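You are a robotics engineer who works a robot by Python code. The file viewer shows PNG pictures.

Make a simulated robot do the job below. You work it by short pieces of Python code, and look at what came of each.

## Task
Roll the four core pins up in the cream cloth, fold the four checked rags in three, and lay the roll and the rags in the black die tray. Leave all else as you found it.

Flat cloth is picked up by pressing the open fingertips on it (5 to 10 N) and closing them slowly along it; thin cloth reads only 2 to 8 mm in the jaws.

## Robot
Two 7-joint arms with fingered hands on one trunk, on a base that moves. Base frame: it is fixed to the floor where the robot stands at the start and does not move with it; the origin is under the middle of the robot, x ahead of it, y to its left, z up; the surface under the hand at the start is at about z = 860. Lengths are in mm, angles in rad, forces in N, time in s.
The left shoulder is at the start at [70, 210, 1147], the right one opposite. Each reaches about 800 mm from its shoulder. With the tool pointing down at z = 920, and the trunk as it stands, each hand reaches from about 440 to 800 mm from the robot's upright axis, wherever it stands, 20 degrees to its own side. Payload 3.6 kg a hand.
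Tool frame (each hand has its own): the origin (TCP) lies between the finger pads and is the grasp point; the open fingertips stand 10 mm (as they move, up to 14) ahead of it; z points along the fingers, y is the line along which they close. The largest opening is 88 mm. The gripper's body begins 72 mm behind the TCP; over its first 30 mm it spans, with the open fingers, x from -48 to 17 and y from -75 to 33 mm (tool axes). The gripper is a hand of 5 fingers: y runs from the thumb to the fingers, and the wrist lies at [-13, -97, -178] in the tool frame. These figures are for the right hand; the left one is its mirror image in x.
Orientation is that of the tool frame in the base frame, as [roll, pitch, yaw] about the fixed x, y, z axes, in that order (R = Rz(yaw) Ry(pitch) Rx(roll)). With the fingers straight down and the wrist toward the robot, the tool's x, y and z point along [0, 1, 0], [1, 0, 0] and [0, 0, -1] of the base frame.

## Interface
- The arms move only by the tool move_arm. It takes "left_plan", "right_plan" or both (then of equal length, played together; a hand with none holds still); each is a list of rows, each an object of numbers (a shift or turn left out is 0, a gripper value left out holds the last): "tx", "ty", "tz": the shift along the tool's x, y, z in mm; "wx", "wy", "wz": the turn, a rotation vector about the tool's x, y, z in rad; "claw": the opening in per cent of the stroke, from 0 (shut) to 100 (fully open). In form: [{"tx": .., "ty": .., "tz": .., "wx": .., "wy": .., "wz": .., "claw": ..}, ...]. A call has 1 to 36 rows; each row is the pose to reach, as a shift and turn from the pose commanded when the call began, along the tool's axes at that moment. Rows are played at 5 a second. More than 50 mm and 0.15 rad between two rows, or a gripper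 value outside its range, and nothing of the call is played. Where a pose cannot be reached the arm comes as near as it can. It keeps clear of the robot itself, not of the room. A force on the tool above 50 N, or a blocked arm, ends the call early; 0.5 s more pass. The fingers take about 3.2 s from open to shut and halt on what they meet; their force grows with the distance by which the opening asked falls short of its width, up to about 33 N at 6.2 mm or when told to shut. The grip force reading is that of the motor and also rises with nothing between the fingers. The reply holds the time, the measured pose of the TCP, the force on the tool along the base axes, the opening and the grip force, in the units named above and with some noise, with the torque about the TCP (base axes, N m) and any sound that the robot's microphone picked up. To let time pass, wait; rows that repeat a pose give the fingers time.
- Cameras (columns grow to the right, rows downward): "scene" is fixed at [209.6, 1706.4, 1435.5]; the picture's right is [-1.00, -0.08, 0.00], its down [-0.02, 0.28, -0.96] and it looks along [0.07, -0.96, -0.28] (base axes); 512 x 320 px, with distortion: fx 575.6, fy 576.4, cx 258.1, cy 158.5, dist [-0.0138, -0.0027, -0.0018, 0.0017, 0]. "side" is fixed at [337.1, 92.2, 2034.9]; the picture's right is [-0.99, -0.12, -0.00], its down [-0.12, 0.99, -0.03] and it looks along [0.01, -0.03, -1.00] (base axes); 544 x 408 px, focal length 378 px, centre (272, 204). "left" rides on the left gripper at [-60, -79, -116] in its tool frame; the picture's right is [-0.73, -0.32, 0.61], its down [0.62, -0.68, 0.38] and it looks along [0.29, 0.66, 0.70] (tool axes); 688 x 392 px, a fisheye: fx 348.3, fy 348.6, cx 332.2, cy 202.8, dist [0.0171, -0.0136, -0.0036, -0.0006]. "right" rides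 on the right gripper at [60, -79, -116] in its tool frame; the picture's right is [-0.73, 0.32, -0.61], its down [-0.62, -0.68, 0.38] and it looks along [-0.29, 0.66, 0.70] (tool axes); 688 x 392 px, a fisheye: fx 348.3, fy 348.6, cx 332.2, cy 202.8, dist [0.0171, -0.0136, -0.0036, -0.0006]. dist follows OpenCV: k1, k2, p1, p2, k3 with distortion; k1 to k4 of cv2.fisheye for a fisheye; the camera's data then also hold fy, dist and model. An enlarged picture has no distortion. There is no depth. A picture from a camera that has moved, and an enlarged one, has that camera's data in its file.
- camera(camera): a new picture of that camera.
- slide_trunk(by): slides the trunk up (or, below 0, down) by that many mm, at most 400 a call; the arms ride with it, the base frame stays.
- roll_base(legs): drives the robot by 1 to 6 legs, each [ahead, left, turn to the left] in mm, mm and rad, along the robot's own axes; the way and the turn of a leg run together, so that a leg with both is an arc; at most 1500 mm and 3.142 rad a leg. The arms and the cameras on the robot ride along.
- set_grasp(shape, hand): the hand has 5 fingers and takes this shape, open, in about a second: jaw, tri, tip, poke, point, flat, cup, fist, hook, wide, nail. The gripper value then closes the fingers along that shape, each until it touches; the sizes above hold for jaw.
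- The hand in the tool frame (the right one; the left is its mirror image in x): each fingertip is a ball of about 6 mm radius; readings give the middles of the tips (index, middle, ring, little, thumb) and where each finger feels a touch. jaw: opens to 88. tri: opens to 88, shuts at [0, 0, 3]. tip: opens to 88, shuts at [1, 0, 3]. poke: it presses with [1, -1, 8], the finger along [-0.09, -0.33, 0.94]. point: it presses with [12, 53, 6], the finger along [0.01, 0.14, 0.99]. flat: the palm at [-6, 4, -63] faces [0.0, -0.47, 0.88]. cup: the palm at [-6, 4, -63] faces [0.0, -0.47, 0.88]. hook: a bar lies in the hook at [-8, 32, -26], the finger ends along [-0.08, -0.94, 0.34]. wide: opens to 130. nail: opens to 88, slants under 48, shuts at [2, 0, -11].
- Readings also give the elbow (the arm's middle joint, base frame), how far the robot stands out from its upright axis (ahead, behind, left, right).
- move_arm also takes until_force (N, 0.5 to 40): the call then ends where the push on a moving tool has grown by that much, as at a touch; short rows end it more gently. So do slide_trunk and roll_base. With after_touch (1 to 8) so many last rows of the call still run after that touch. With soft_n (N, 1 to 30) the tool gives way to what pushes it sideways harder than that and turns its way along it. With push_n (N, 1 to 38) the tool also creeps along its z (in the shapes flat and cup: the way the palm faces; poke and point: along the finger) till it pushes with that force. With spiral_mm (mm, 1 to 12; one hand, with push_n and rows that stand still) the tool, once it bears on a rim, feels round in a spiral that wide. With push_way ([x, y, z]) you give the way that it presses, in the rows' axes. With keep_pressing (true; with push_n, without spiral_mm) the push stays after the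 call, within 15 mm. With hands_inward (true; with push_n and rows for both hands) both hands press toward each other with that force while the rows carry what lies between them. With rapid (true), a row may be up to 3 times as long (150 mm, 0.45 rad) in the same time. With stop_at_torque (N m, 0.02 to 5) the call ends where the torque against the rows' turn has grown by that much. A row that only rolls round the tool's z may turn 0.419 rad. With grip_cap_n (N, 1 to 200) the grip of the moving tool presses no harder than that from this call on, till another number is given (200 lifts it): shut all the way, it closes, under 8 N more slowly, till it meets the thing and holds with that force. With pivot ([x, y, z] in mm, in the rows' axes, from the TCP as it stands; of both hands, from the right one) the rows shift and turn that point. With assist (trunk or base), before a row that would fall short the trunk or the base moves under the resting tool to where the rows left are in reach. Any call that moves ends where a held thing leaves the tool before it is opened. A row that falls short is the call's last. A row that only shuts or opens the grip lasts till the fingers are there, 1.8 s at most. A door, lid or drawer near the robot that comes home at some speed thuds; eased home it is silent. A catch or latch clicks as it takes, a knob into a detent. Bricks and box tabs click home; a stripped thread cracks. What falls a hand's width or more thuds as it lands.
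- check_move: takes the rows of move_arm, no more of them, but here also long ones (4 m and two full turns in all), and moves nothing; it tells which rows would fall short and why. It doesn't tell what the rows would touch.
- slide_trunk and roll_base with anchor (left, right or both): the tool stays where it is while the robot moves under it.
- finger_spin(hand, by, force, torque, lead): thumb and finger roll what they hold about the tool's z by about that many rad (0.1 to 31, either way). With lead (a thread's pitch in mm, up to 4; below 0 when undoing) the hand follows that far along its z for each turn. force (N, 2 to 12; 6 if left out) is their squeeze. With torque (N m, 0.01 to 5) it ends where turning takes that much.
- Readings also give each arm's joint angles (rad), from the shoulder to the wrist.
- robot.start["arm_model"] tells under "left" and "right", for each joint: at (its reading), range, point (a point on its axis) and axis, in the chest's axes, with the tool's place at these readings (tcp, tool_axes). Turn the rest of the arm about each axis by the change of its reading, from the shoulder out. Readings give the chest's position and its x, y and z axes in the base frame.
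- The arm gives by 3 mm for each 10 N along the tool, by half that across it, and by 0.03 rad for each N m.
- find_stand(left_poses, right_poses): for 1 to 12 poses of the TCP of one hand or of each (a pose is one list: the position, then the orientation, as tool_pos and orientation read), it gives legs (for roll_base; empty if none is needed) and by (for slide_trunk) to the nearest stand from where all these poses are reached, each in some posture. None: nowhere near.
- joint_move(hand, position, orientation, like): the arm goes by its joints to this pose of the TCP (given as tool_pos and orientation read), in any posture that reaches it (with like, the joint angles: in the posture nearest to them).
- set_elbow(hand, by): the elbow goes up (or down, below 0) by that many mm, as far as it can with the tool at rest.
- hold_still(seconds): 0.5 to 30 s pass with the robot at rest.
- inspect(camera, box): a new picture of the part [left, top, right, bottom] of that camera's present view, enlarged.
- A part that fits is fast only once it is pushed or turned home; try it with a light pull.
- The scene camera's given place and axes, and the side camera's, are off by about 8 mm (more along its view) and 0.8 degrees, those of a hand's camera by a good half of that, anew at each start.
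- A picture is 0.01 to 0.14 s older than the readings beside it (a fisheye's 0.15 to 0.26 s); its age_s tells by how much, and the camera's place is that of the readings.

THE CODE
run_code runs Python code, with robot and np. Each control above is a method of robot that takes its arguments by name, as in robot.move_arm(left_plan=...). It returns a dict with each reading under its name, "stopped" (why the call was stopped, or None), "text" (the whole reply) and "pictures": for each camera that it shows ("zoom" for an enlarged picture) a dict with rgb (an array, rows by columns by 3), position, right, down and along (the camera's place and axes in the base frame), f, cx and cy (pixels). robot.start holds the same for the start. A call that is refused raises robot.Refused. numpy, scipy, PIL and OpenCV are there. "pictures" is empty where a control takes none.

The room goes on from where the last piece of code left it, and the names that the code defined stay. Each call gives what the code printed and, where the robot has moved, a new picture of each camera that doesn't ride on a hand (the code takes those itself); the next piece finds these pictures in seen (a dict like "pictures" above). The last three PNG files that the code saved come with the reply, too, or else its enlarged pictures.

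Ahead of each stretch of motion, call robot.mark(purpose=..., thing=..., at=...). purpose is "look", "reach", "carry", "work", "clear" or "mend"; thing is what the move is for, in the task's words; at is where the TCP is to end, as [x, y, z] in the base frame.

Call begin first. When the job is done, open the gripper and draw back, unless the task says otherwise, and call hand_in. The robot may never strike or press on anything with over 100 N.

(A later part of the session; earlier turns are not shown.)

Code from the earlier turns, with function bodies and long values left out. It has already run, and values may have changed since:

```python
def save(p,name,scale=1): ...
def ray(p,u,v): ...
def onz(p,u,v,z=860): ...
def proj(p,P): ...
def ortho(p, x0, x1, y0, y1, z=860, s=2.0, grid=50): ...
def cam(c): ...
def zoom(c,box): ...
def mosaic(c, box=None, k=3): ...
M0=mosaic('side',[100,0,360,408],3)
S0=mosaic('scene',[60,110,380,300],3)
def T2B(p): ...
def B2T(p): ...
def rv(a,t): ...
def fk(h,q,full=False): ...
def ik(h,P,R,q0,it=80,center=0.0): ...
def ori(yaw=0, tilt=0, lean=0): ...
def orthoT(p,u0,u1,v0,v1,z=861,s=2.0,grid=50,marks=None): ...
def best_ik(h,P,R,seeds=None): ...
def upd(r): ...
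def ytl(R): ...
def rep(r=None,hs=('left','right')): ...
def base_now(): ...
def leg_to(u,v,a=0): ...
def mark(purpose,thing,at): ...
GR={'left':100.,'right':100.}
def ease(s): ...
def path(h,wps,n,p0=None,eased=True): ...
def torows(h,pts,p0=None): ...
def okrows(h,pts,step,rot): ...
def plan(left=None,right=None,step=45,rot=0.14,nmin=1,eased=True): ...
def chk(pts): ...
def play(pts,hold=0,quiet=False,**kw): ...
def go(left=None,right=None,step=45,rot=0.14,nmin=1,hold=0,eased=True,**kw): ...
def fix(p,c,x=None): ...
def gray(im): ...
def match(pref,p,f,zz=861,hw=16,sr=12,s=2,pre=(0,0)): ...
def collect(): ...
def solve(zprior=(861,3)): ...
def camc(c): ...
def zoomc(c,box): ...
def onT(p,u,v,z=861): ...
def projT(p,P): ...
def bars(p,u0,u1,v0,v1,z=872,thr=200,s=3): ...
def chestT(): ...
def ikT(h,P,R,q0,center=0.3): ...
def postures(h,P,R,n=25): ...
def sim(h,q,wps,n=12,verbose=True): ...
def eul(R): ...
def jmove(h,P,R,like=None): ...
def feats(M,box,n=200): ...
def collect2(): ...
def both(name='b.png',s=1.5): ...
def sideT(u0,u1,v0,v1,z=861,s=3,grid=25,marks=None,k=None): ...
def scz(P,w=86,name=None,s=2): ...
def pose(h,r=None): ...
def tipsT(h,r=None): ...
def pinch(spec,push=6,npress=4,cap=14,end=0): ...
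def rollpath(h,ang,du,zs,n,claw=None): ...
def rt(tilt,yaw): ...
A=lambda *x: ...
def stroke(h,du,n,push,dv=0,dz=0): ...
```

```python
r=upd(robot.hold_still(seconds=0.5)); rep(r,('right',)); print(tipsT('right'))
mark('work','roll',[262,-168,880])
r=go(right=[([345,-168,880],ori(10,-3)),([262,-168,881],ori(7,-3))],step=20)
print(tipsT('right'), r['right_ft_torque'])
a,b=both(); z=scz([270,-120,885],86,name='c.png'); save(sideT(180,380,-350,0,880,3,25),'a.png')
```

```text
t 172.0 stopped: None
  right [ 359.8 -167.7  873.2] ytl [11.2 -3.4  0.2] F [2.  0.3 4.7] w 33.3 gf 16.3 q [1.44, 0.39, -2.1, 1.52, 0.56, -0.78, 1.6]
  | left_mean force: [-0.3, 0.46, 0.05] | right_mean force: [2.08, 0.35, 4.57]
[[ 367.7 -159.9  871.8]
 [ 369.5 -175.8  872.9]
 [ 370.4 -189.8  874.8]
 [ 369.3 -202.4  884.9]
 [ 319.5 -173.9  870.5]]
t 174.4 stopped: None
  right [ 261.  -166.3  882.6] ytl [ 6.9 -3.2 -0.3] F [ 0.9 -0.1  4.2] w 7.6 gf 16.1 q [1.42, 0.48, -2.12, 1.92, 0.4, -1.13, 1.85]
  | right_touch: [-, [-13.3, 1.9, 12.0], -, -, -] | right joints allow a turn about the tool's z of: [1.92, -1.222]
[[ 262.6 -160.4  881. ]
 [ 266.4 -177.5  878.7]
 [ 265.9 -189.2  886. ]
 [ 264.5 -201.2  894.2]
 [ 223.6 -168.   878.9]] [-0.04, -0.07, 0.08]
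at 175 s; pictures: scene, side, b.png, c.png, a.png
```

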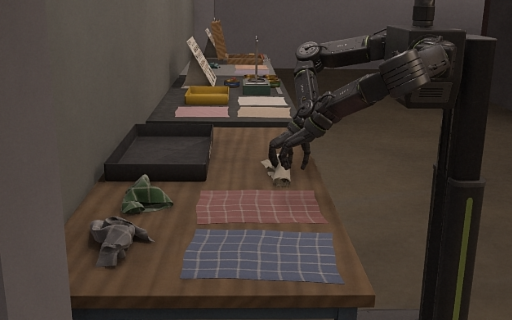

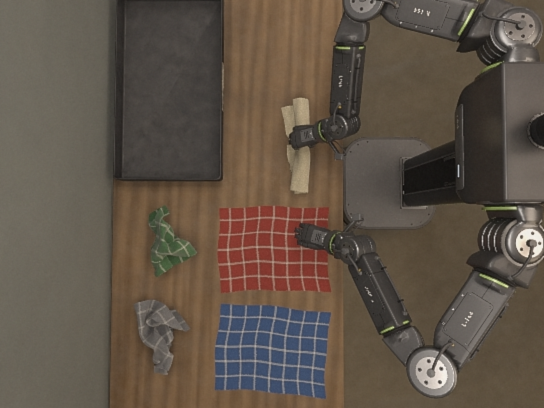

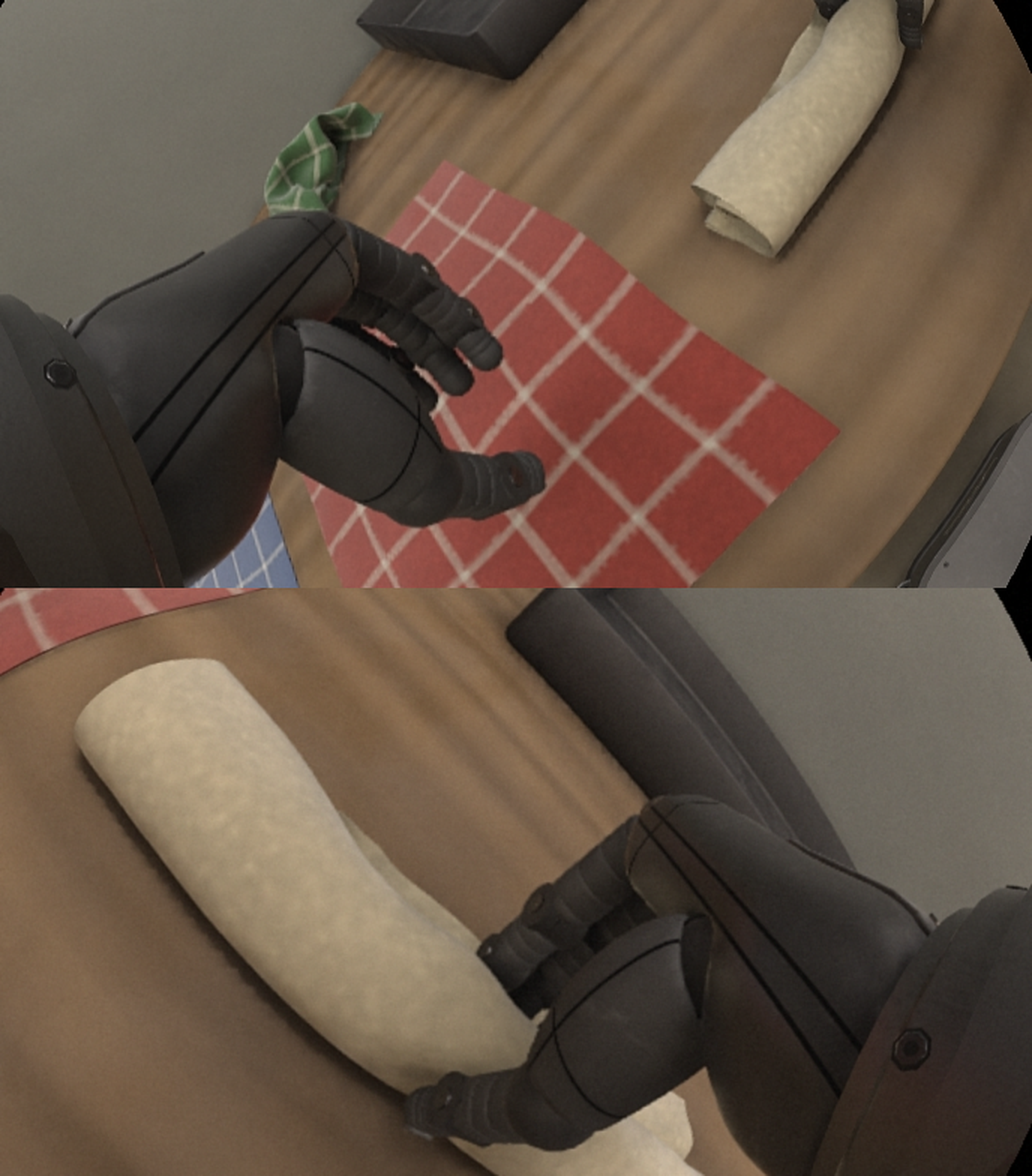

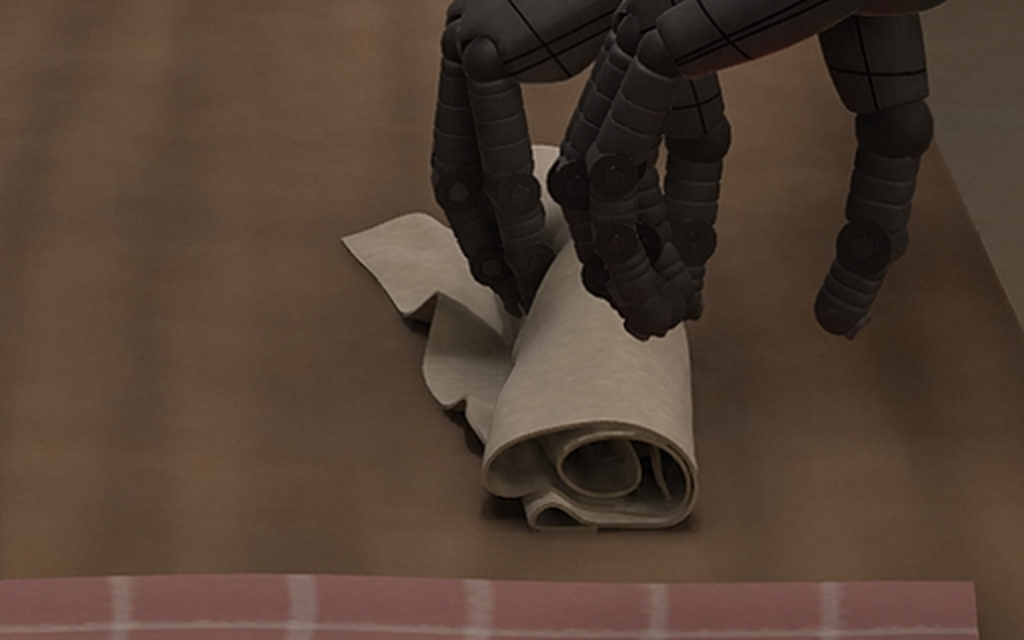

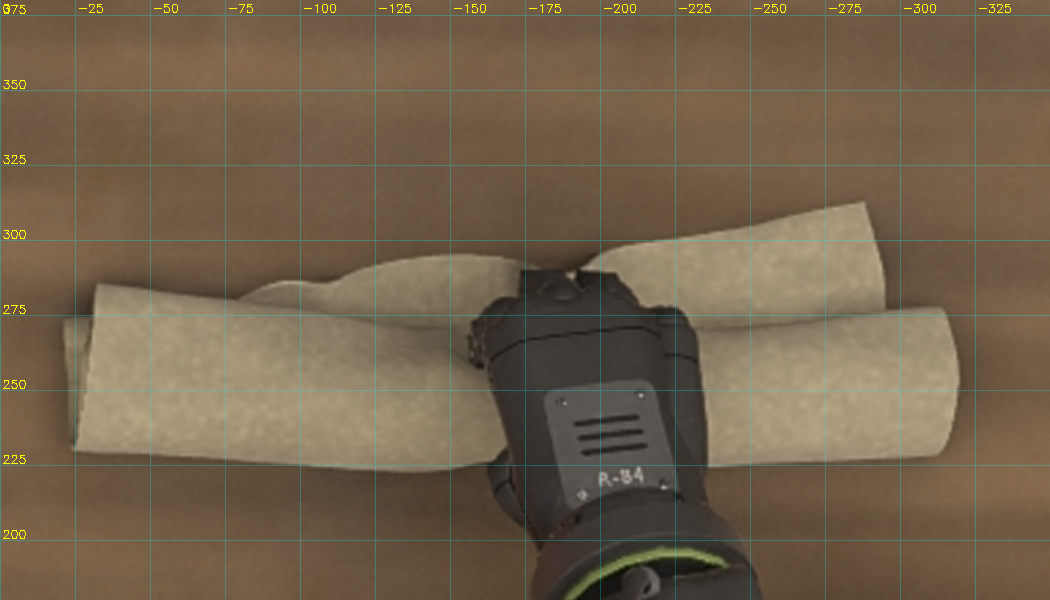

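```python
mark('work','roll',[272,-167,897])
r=play({'right':[(A(263,-167,887),rt(2,7),0),(A(266,-167,892),rt(9,7),0),(A(269,-167,895),rt(16,7),0),(A(272,-167,897),rt(23,7),0)]},hold=1)
print(tipsT('right'), r['right_ft_torque'])
a,b=both(); z=scz([270,-120,885],86,name='c.png'); save(sideT(180,380,-350,0,880,3,25),'a.png')
```

```text
t 176.0 stopped: None
  right [ 272.7 -168.1  894.4] ytl [ 7.5 23.2  3.1] F [-2.5  1.  -6.1] w 3.8 gf 16.6 q [1.53, 0.41, -2.07, 1.62, 1.25, -0.92, 1.27]
  | right joints allow a turn about the tool's z of: [1.396, -1.745]
[[ 275.  -161.6  889.4]
 [ 275.5 -176.5  886.7]
 [ 277.8 -191.   893.7]
 [ 280.2 -203.   901.7]
 [ 241.4 -169.1  904.9]] [-0.08, -0.2, -0.06]
at 176 s; pictures: scene, side, b.png, c.png, a.png
```

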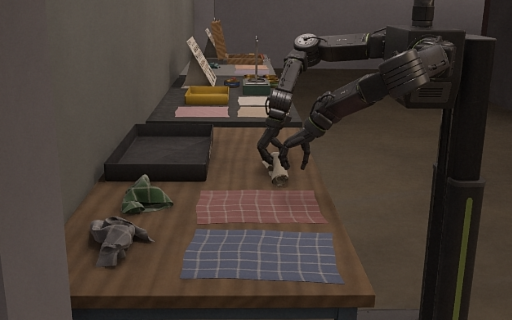

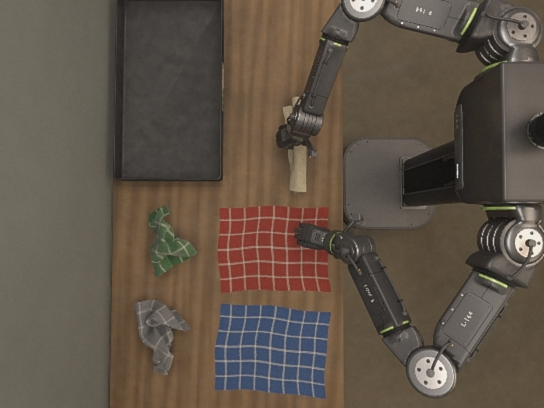

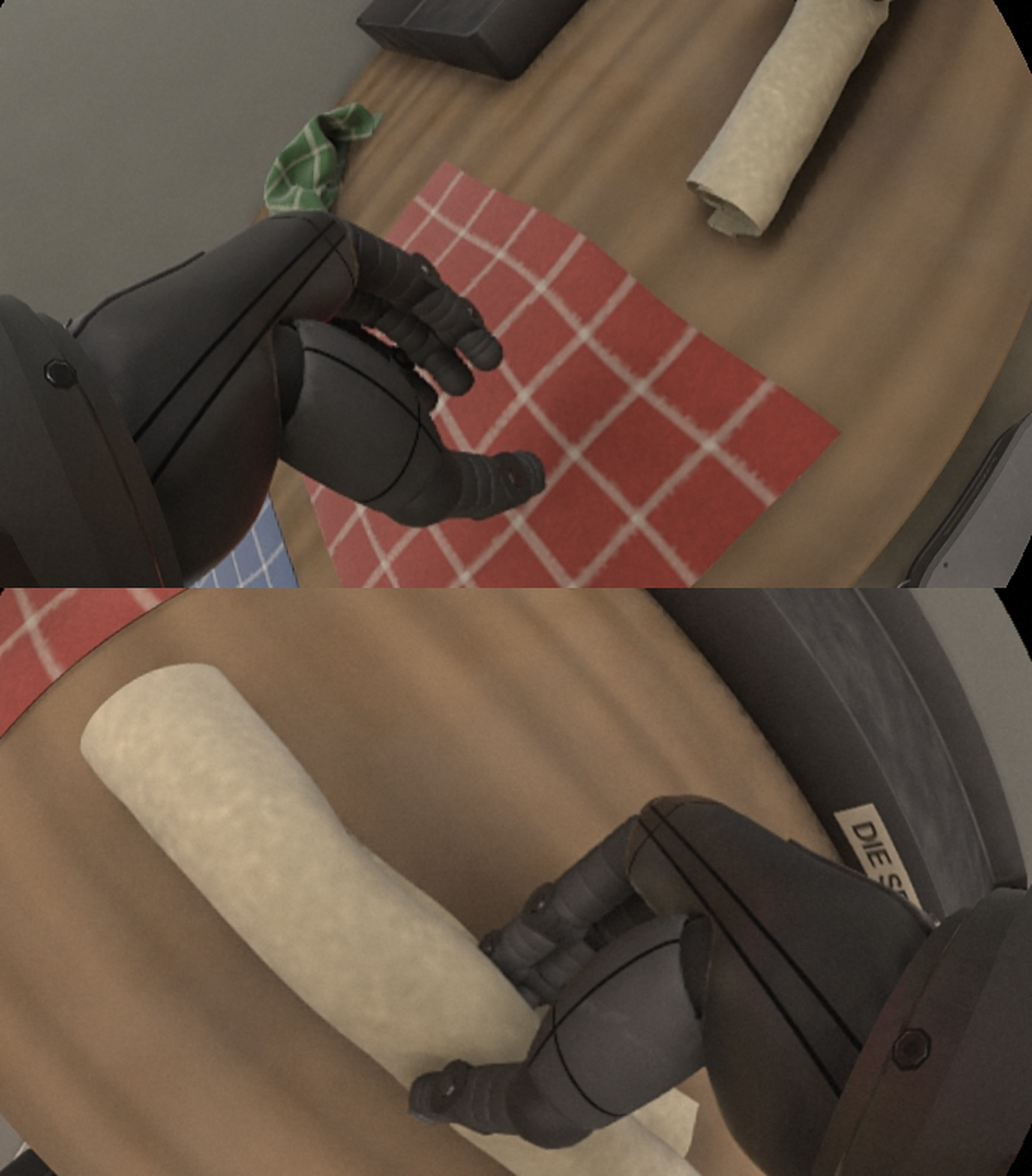

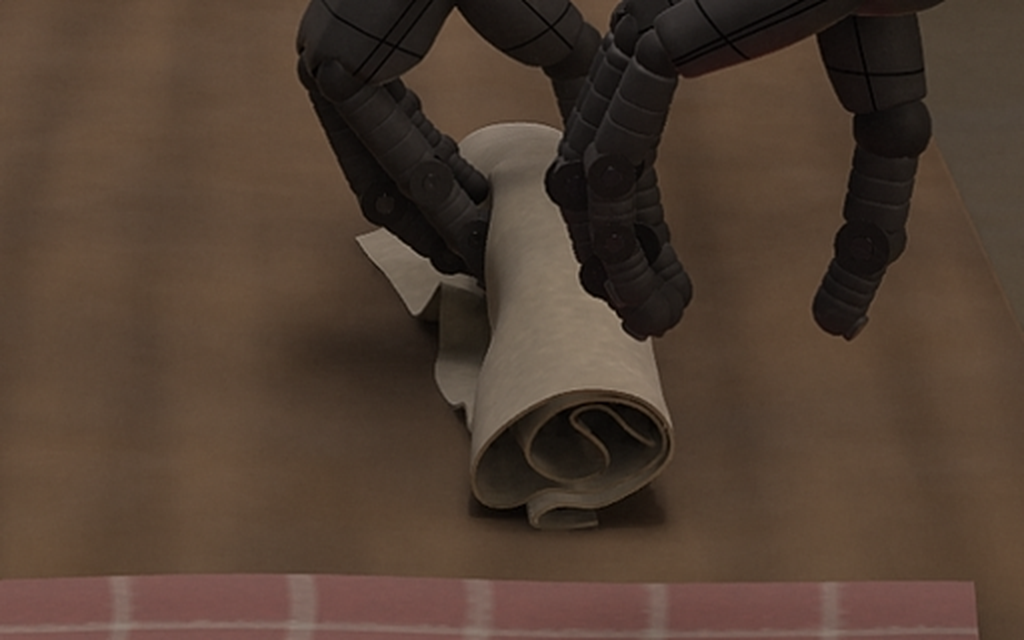

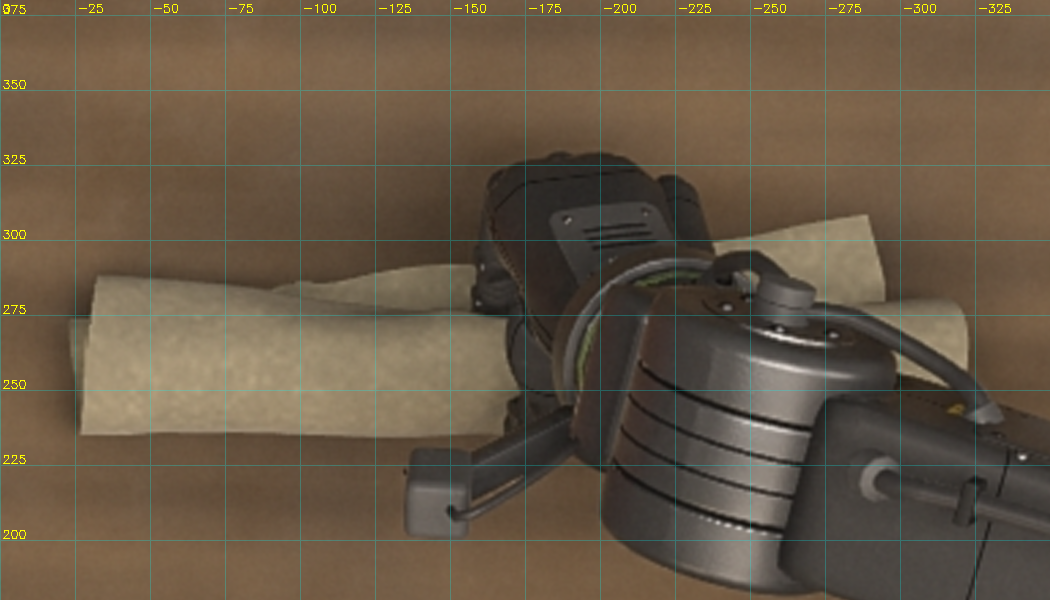

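```python
mark('work','roll',[290,-168,888])
pts={'right':[(A(275+2.8*k,-168,894-0.5*k),rt(30+7*k,7),0) for k in range(5)]}
c=chk(pts); r=play(pts,quiet=True)
r=go(right=[([287,-168,880],rt(58,7))],step=2,eased=False,until_force=5)
print(tipsT('right'), r['right_ft_torque'])
a,b=both(); z=scz([280,-120,885],86,name='c.png'); save(sideT(180,380,-350,0,880,3,25),'a.png')
```

```text
check: every row is in reach
right fingertips at the last pose, as now bent (base frame): [[301.0, -127.0, 887.0], [302.0, -142.0, 886.0], [309.0, -156.0, 889.0], [318.0, -167.0, 895.0], [283.0, -137.0, 919.0]]
t 179.7 stopped: stopped in row 6 (right hand): the force on the tool changed by as much as was asked; the commanded pose now lies on the row's line, as far along as the tool got
  right [ 286.8 -167.2  887.9] ytl [13.1 57.2 10.8] F [ 0.2  1.7 -2.2] w 1.6 gf 15.9 q [1.33, 0.08, -1.94, 0.67, 2.0, -1.41, 0.44]
  | right joints allow a turn about the tool's z of: [0.349, -0.349] | stopped in row 6 (right hand): the force on the tool changed by as much as was asked; the commanded pose now lies on the row's line, as far along as the tool got
[[ 285.3 -161.8  884. ]
 [ 283.5 -175.4  884.6]
 [ 290.4 -189.7  885.3]
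 [ 297.4 -202.   889.7]
 [ 272.7 -167.8  907.2]] [-0.04, 0.02, 0.07]
at 180 s; pictures: scene, side, b.png, c.png, a.png
```

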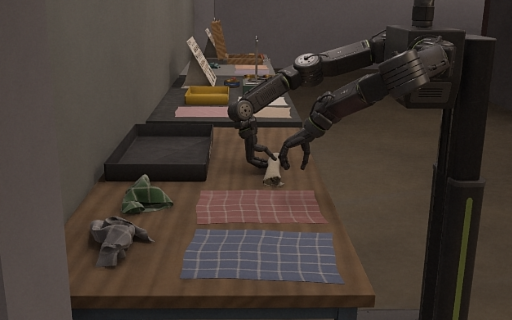

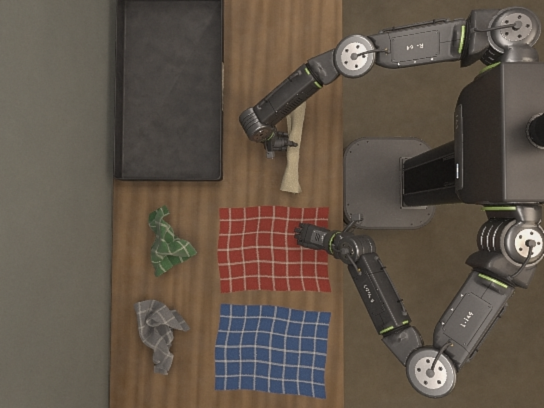

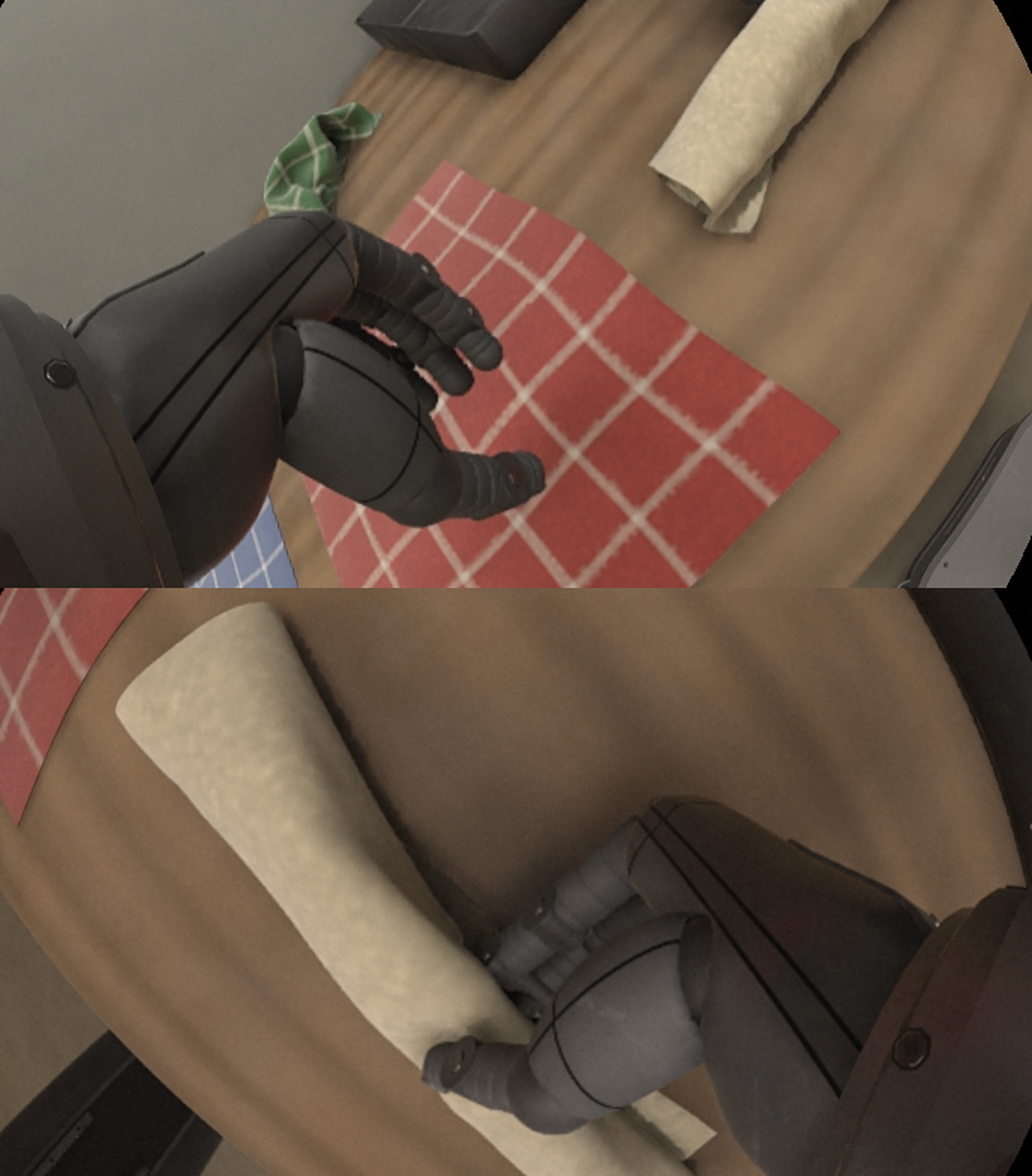

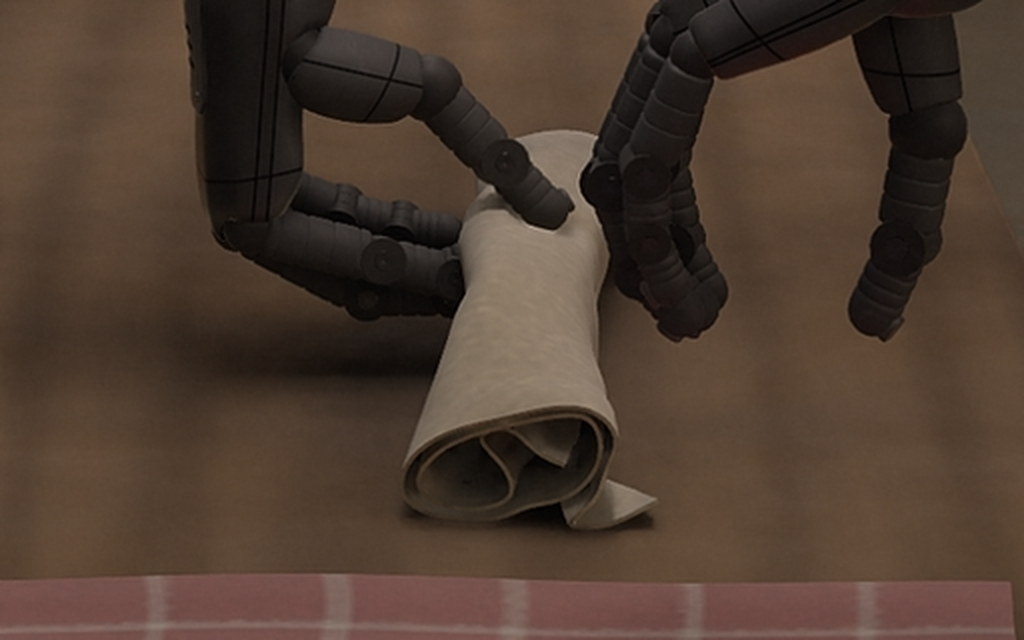

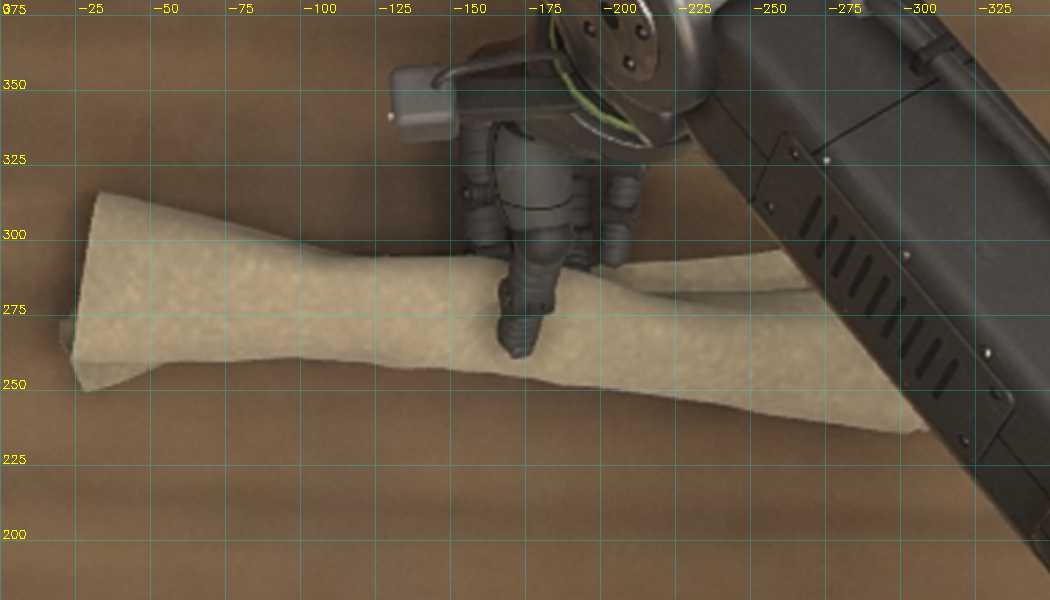

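```python
mark('clear','roll',[320,-168,915])
rows=[(A(287.5,-167.5,887),rt(55,7),14),(A(289,-167.5,887),rt(51,7),24),(A(292,-167.5,887.5),rt(47,6),30),(A(296,-167.5,888),rt(43,6),34),(A(301,-167.5,889),rt(39,5),37),(A(307,-167.5,891),rt(35,5),39),(A(313,-167.5,900),rt(30,4),40),(A(318,-167.5,920),rt(23,3),40),(A(320,-167.5,945),rt(16,2),40)]
r=play({'right':rows},hold=1)
a,b=both(); z=scz([280,-120,885],86,name='c.png'); save(sideT(180,380,-350,0,880,3,25),'a.png')
```

```text
t 182.1 stopped: None
  right [ 319.5 -168.1  945.4] ytl [ 1.9 16.   0.9] F [0.4 0.5 0. ] w 34.9 gf 0.0 q [1.73, 0.34, -2.2, 1.6, 1.3, -0.87, 1.4]
  | right joints allow a turn about the tool's z of: [1.222, -1.745]
at 182 s; pictures: scene, side, b.png, c.png, a.png
```

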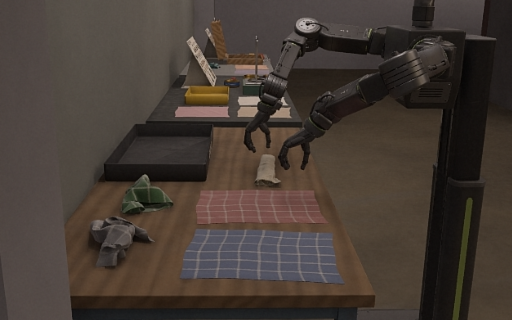

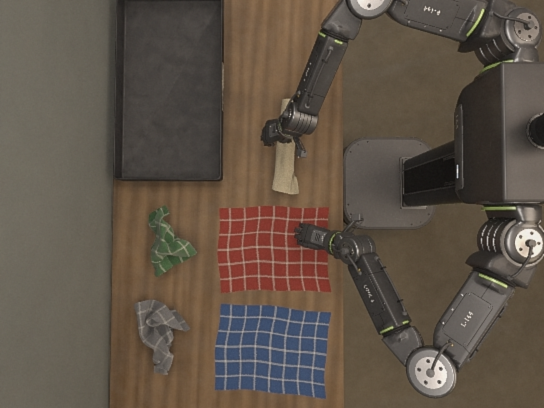

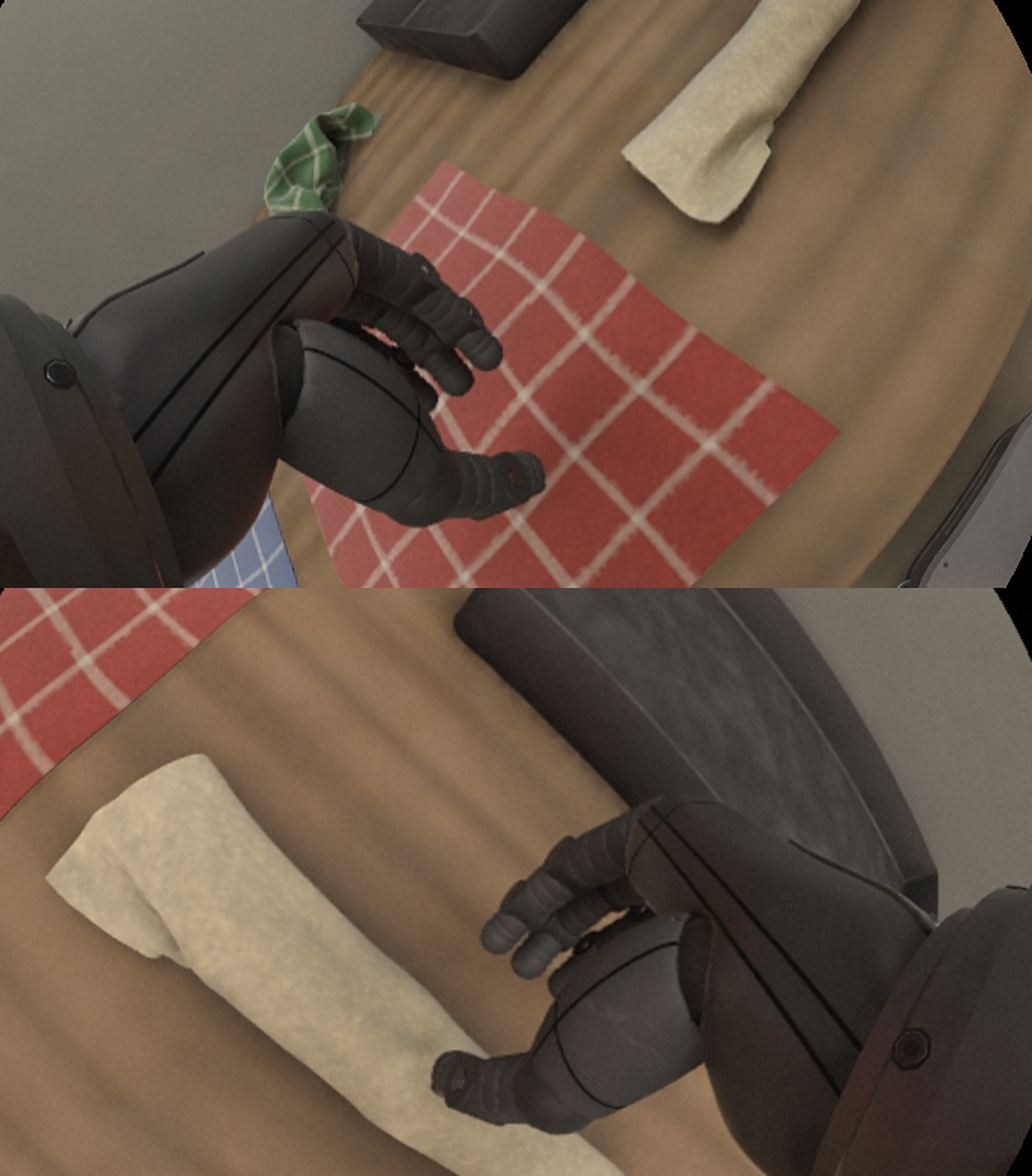

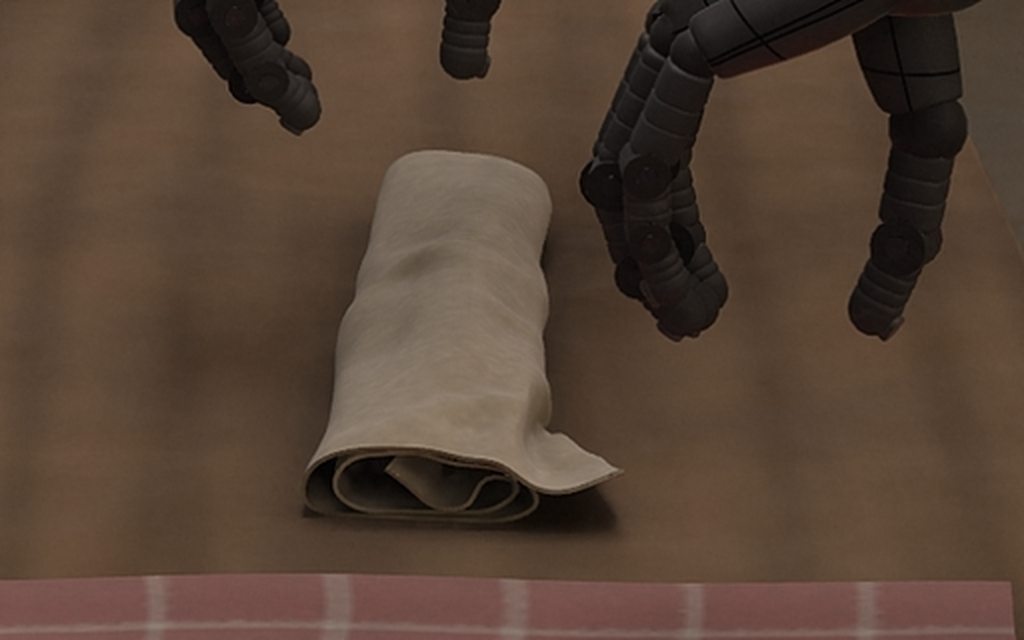

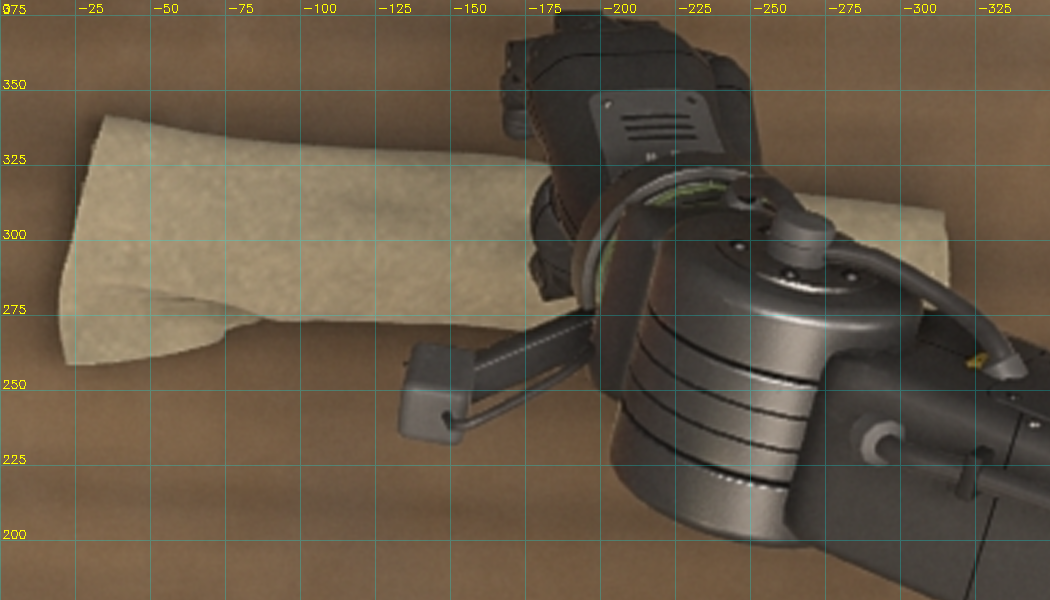

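```python
save(np.vstack([orthoT(fix(M0,'side'),140,540,-10,320,861,2.5,25)]),'a.png')
save(sideT(140,540,290,620,861,2.5,25),'b.png')
def tri(obs):
    Am=np.zeros((3,3)); b=np.zeros(3)
    for p,(u,v) in obs:
        d=ray(p,u,v)[0]; M=np.eye(3)-np.outer(d,d); Am+=M; b+=M@np.array(p['position'])
    return B2T(np.linalg.solve(Am,b))
Sf=fix(S0,'scene'); Mf=fix(M0,'side')
print('rim near-left', tri([(Sf,(437,163)),(Mf,(360,538))]),'rim far-left',tri([(Sf,(132,162)),(Mf,(44,535))]))
for z in (925,):
    print([onT(Sf,*q,z) for q in [(225,42),(459,44),(132,162),(437,163)]])
print('floor',[onT(Sf,*q,864) for q in [(231,78),(452,79)]])
for bu in (-60,-100,-140):
  for dz in (330,370,410):
    s=''
    for u,z,yaw,tilt in [(175,0,90,0),(497,0,90,0),(280,110,90,0),(390,110,90,0),(285,15,90,-25),(385,15,90,25),(175,0,75,0),(497,0,75,0)]:
        b=best_ik('right',[u-bu,-108,z+10-dz],rv([0,1,0],np.radians(tilt))@ori(yaw),seeds=[[1.24,.91,-1.78,1.24,2.28,-.99,-1.67],[1.37,.75,-1.89,1.64,1.95,-.65,-.96]]); s+=' %4s'%('-' if b is None else '%.2f'%b[1])
    print(bu,dz,s)
```

```text
rim near-left [494.4 -60.7 917.5] rim far-left [809.  -62.5 916.6]
[array([ 804.6, -599.7,  925. ]), array([ 492.5, -596.4,  925. ]), array([802.4, -34.4, 925. ]), array([491.8, -34.9, 925. ])]
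floor [array([ 807.2, -647. ,  864. ]), array([ 504.8, -648.3,  864. ])]
-60 330     - 0.42 0.17 0.46 0.05 0.25    - 0.60
-60 370  0.06 0.44 0.20 0.51 0.14 0.27    - 0.64
-60 410  0.17 0.45 0.25 0.56 0.24 0.28 0.11 0.67
-100 330  0.08 0.32 0.33 0.42 0.18 0.16 0.00 0.52
-100 370  0.17 0.33 0.35 0.46 0.26 0.17 0.10 0.54
-100 410  0.27 0.32 0.40 0.51 0.36 0.17 0.20 0.56
-140 330  0.21 0.13 0.49 0.36 0.32 0.05 0.13 0.41
-140 370  0.29    - 0.51 0.40 0.40 0.04 0.21 0.42
-140 410  0.39    - 0.55 0.44 0.49 0.01 0.31 0.29
at 182 s; pictures: a.png, b.png
```

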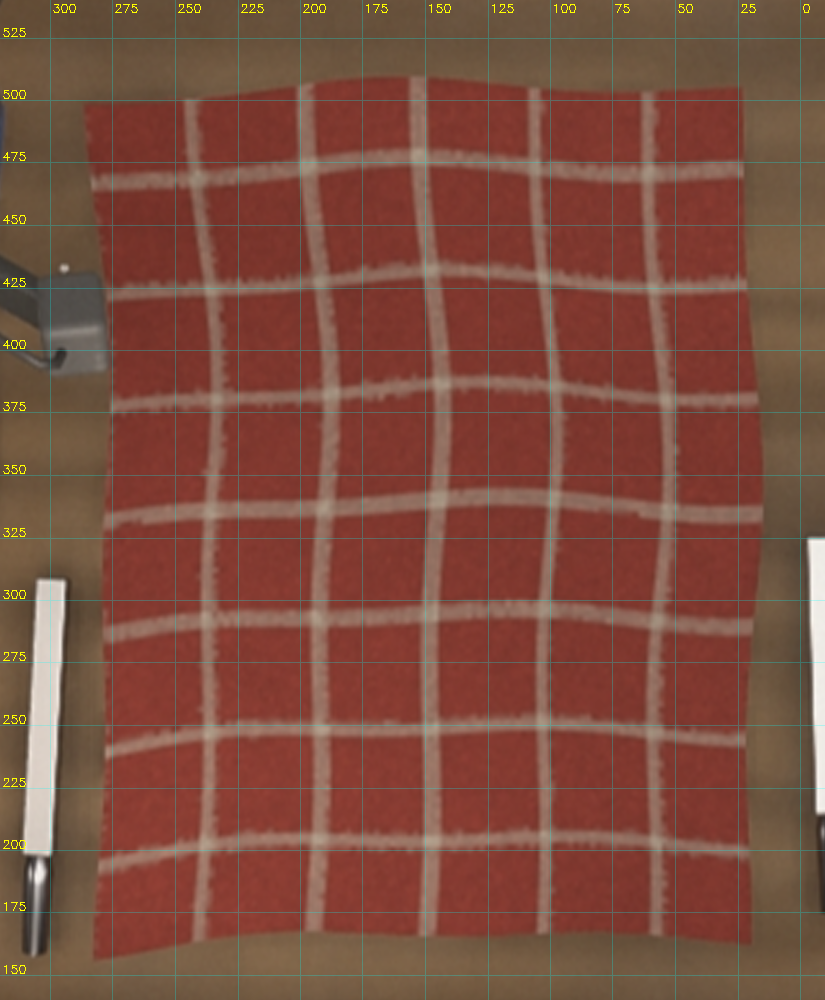

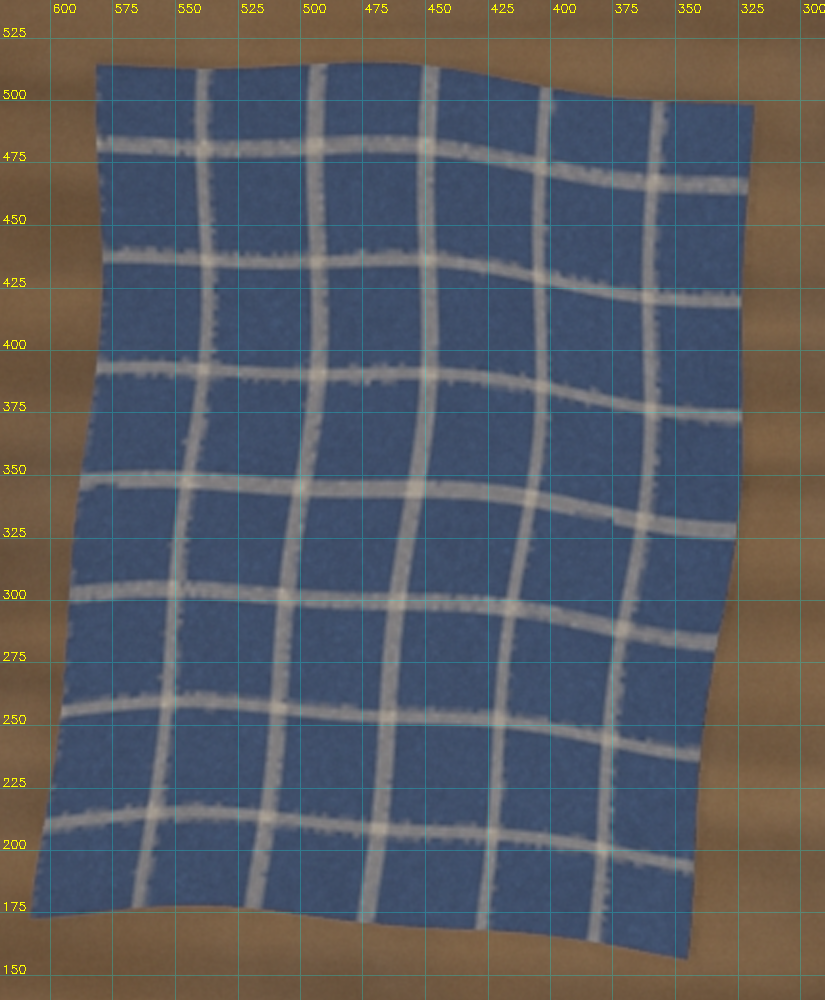

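```python
mark('reach','red checked rag',[497,44,876])
r=upd(robot.roll_base(legs=[leg_to(-100,152)])); rep(); print(base_now())
pl=plan(left=[([440,290,930],ori(-70),25),([491,265,882],ori(-90),25)],right=[([460,55,925],ori(65),25),([497,44,882],ori(90),25)],step=35); c=chk(pl)
if 'every row' in c['text']:
    r=play(pl,hold=1); print(tipsT('left'),tipsT('right'))
    a,b=both()
    save(np.hstack([orthoT(a,420,540,200,320,861,5,10),orthoT(b,420,540,-10,110,861,5,10)]),'a.png')
```

```text
t 184.7 stopped: None
  left [350.7 351.9 958.6] ytl [-15.5   0.2  -0.2] F [-1.3 -0.2 -0.1] w 29.5 gf 0.2 q [1.63, 1.1, -2.13, 2.23, 0.59, -0.86, 1.29]
  right [437.8  94.4 945.1] ytl [ 1.7 16.2  0.9] F [ 0.1 -0.   0.4] w 34.9 gf 0.1 q [1.73, 0.34, -2.2, 1.6, 1.3, -0.87, 1.4]
(np.float64(-100.95384228951225), np.float64(151.48076355426878), np.float64(-0.003664746745924319))
check: every row is in reach
left fingertips at the last pose, as now bent (base frame): [[454.0, 298.0, 879.0], [468.0, 300.0, 880.0], [482.0, 302.0, 883.0], [495.0, 302.0, 894.0], [454.0, 342.0, 880.0]]
right fingertips at the last pose, as now bent (base frame): [[480.0, 124.0, 879.0], [494.0, 125.0, 879.0], [508.0, 127.0, 881.0], [521.0, 130.0, 892.0], [491.0, 77.0, 880.0]]
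t 188.7 stopped: None
  left [491.4 263.7 881.9] ytl [-89.9   0.1   0.1] F [-0.4 -0.1  0.1] w 24.4 gf 0.0 q [1.24, 0.42, -1.67, 0.86, 2.17, -0.99, -1.42]
  right [497.2  42.7 881.9] ytl [90.  -0.3  0.1] F [ 0.4 -0.   0.4] w 21.8 gf 0.1 q [1.22, 0.37, -1.62, 0.79, 2.15, -1.02, -1.45]
  | left joints allow a turn about the tool's z of: [0.349, -0.524] | right joints allow a turn about the tool's z of: [0.524, -0.175]
[[486.  247.2 878.2]
 [500.3 246.7 878.6]
 [514.4 245.5 881.8]
 [526.9 243.6 892.7]
 [492.1 280.4 880.2]] [[491.8  59.8 878.8]
 [505.8  59.6 877.8]
 [520.3  59.2 881.7]
 [533.6  61.9 891.9]
 [497.3  24.8 878.6]]
at 189 s; pictures: scene, side, b.png, a.png
```

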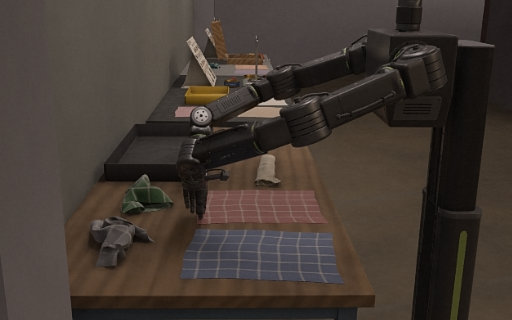

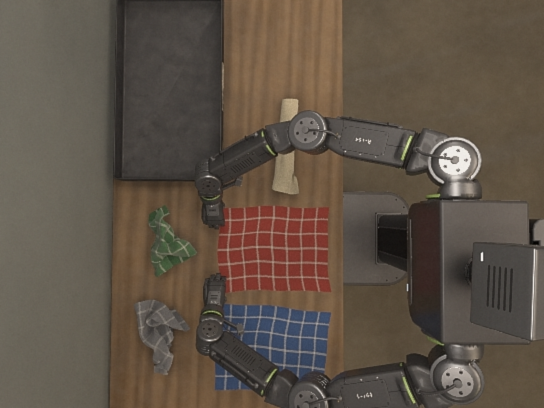

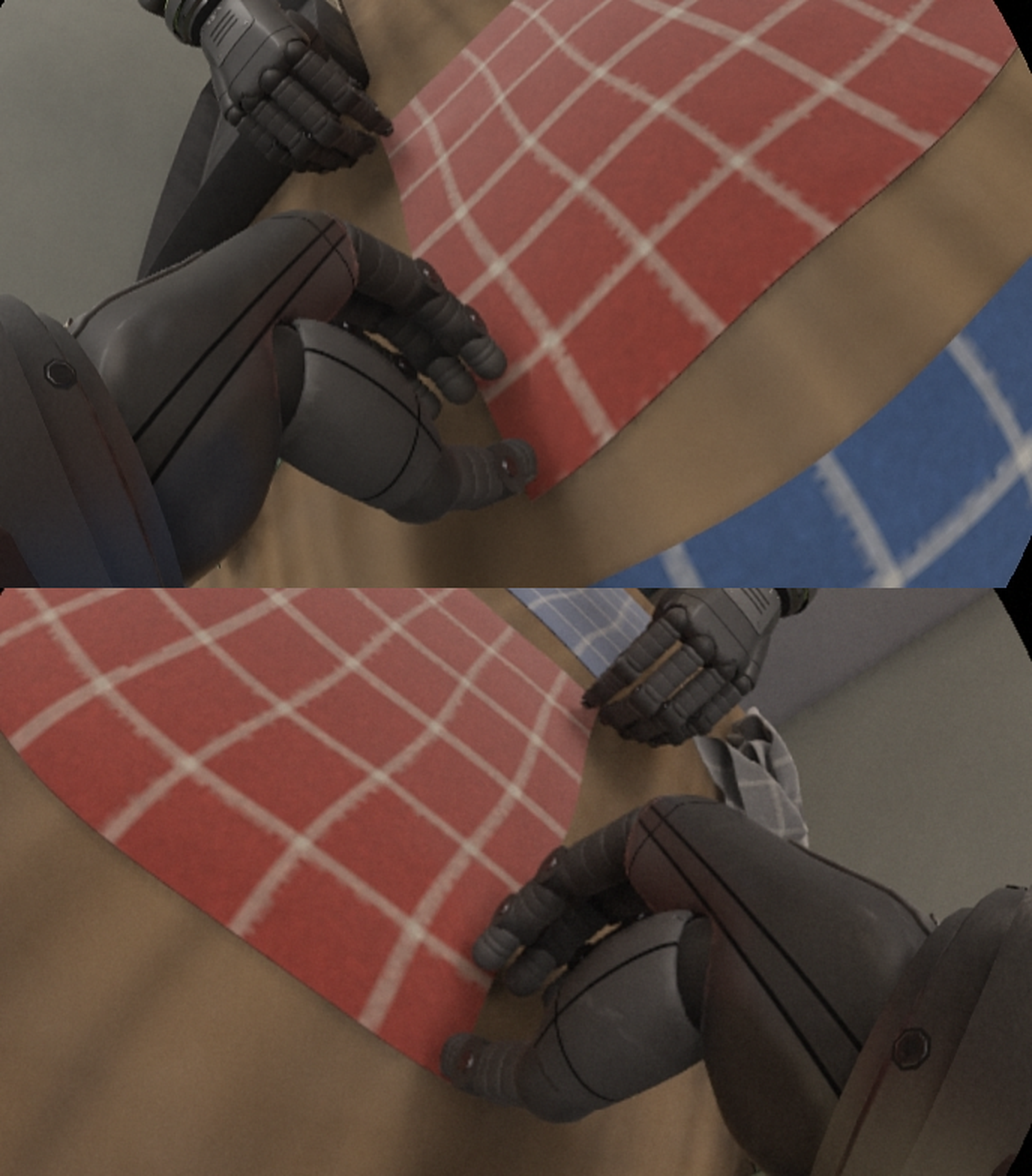

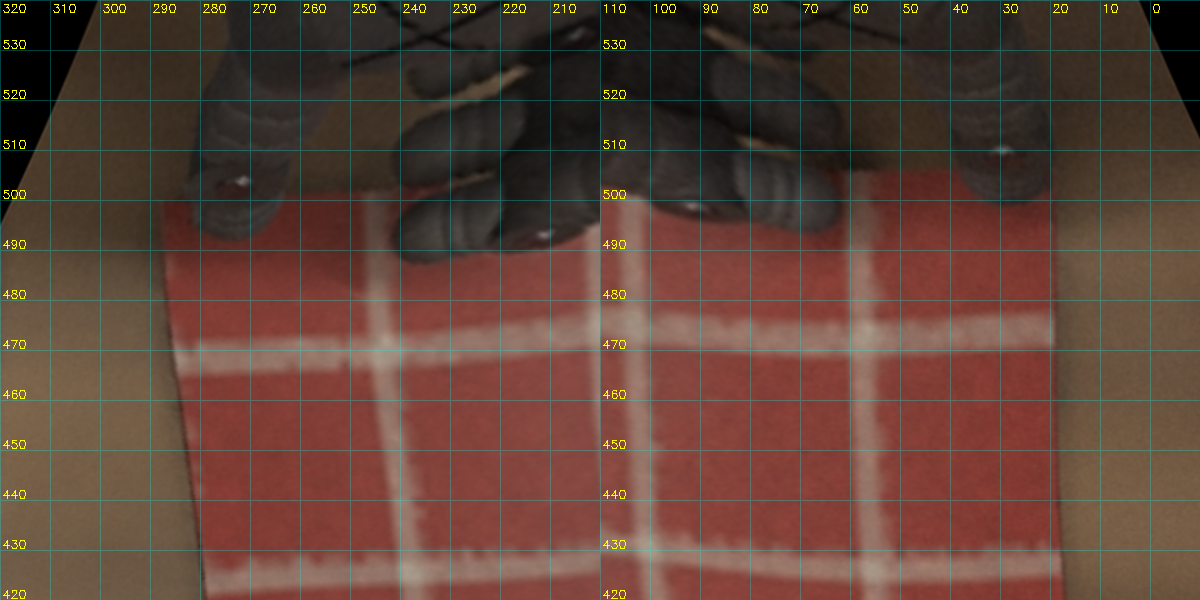

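```python
def pinch(spec,push=6,npress=4,cap=13,shift=0.0,nclose=4):
    pts={}
    for h,(P,R) in spec.items():
        P=np.array(P,float); c0=GR[h]; sh=shift[h] if isinstance(shift,dict) else shift
        y=R[:,1].copy(); y[2]=0; y/=np.linalg.norm(y)
        pts[h]=[(P,R,c0)]*npress+[(P+y*sh*c0*0.44*k/nclose,R,0 if sh==0 else c0*(1-k/nclose)) for k in range(1,nclose+1)]
    r=play(pts,hold=2,push_n=push,grip_cap_n=cap)
    for i in range(2):
        if r['stopped'] is None: break
        r=upd(robot.move_arm(**{h+'_plan':[{'claw':0}]*3 for h in spec},push_n=push)); rep(r,tuple(spec))
    return r
go(left=[([492,265,873],ori(-90))],right=[([498,42,873],ori(90))],quiet=True)
r=pinch({'left':([492,265,871],ori(-90)),'right':([498,42,871],ori(90))},shift=0.8,npress=3)
print(tipsT('left'),tipsT('right'))
a,b=both()
za=zoomc('left',[250,190,450,360]); zb=zoomc('right',[238,190,438,360]); save(np.hstack([za['rgb'],zb['rgb']]),'a.png')
```

```text
t 192.5 stopped: None
  left [491.5 255.6 866.9] ytl [-90.4  -0.2  -0.3] F [-1.3  0.3  7.3] w 8.5 gf 12.9 q [1.2, 0.36, -1.64, 0.77, 2.17, -1.01, -1.47]
  right [498.3  50.9 866.1] ytl [90.  -0.   0.1] F [ 0.7 -0.2  7.4] w 8.8 gf 12.6 q [1.19, 0.3, -1.6, 0.68, 2.15, -1.04, -1.49]
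  | left_mean force: [-1.35, 0.37, 6.62] | right_mean force: [0.81, -0.61, 6.91] | left joints allow a turn about the tool's z of: [0.175, -0.524] | right joints allow a turn about the tool's z of: [0.524, -0.175]
[[486.9 246.9 867.1]
 [500.9 248.8 867.8]
 [514.9 249.3 869.9]
 [527.9 247.9 880.2]
 [489.7 257.2 870.3]] [[493.3  59.3 867.6]
 [506.8  58.2 866.8]
 [521.8  55.9 867.7]
 [534.2  58.8 879.4]
 [496.8  48.5 870.1]]
at 193 s; pictures: scene, side, b.png, a.png
```

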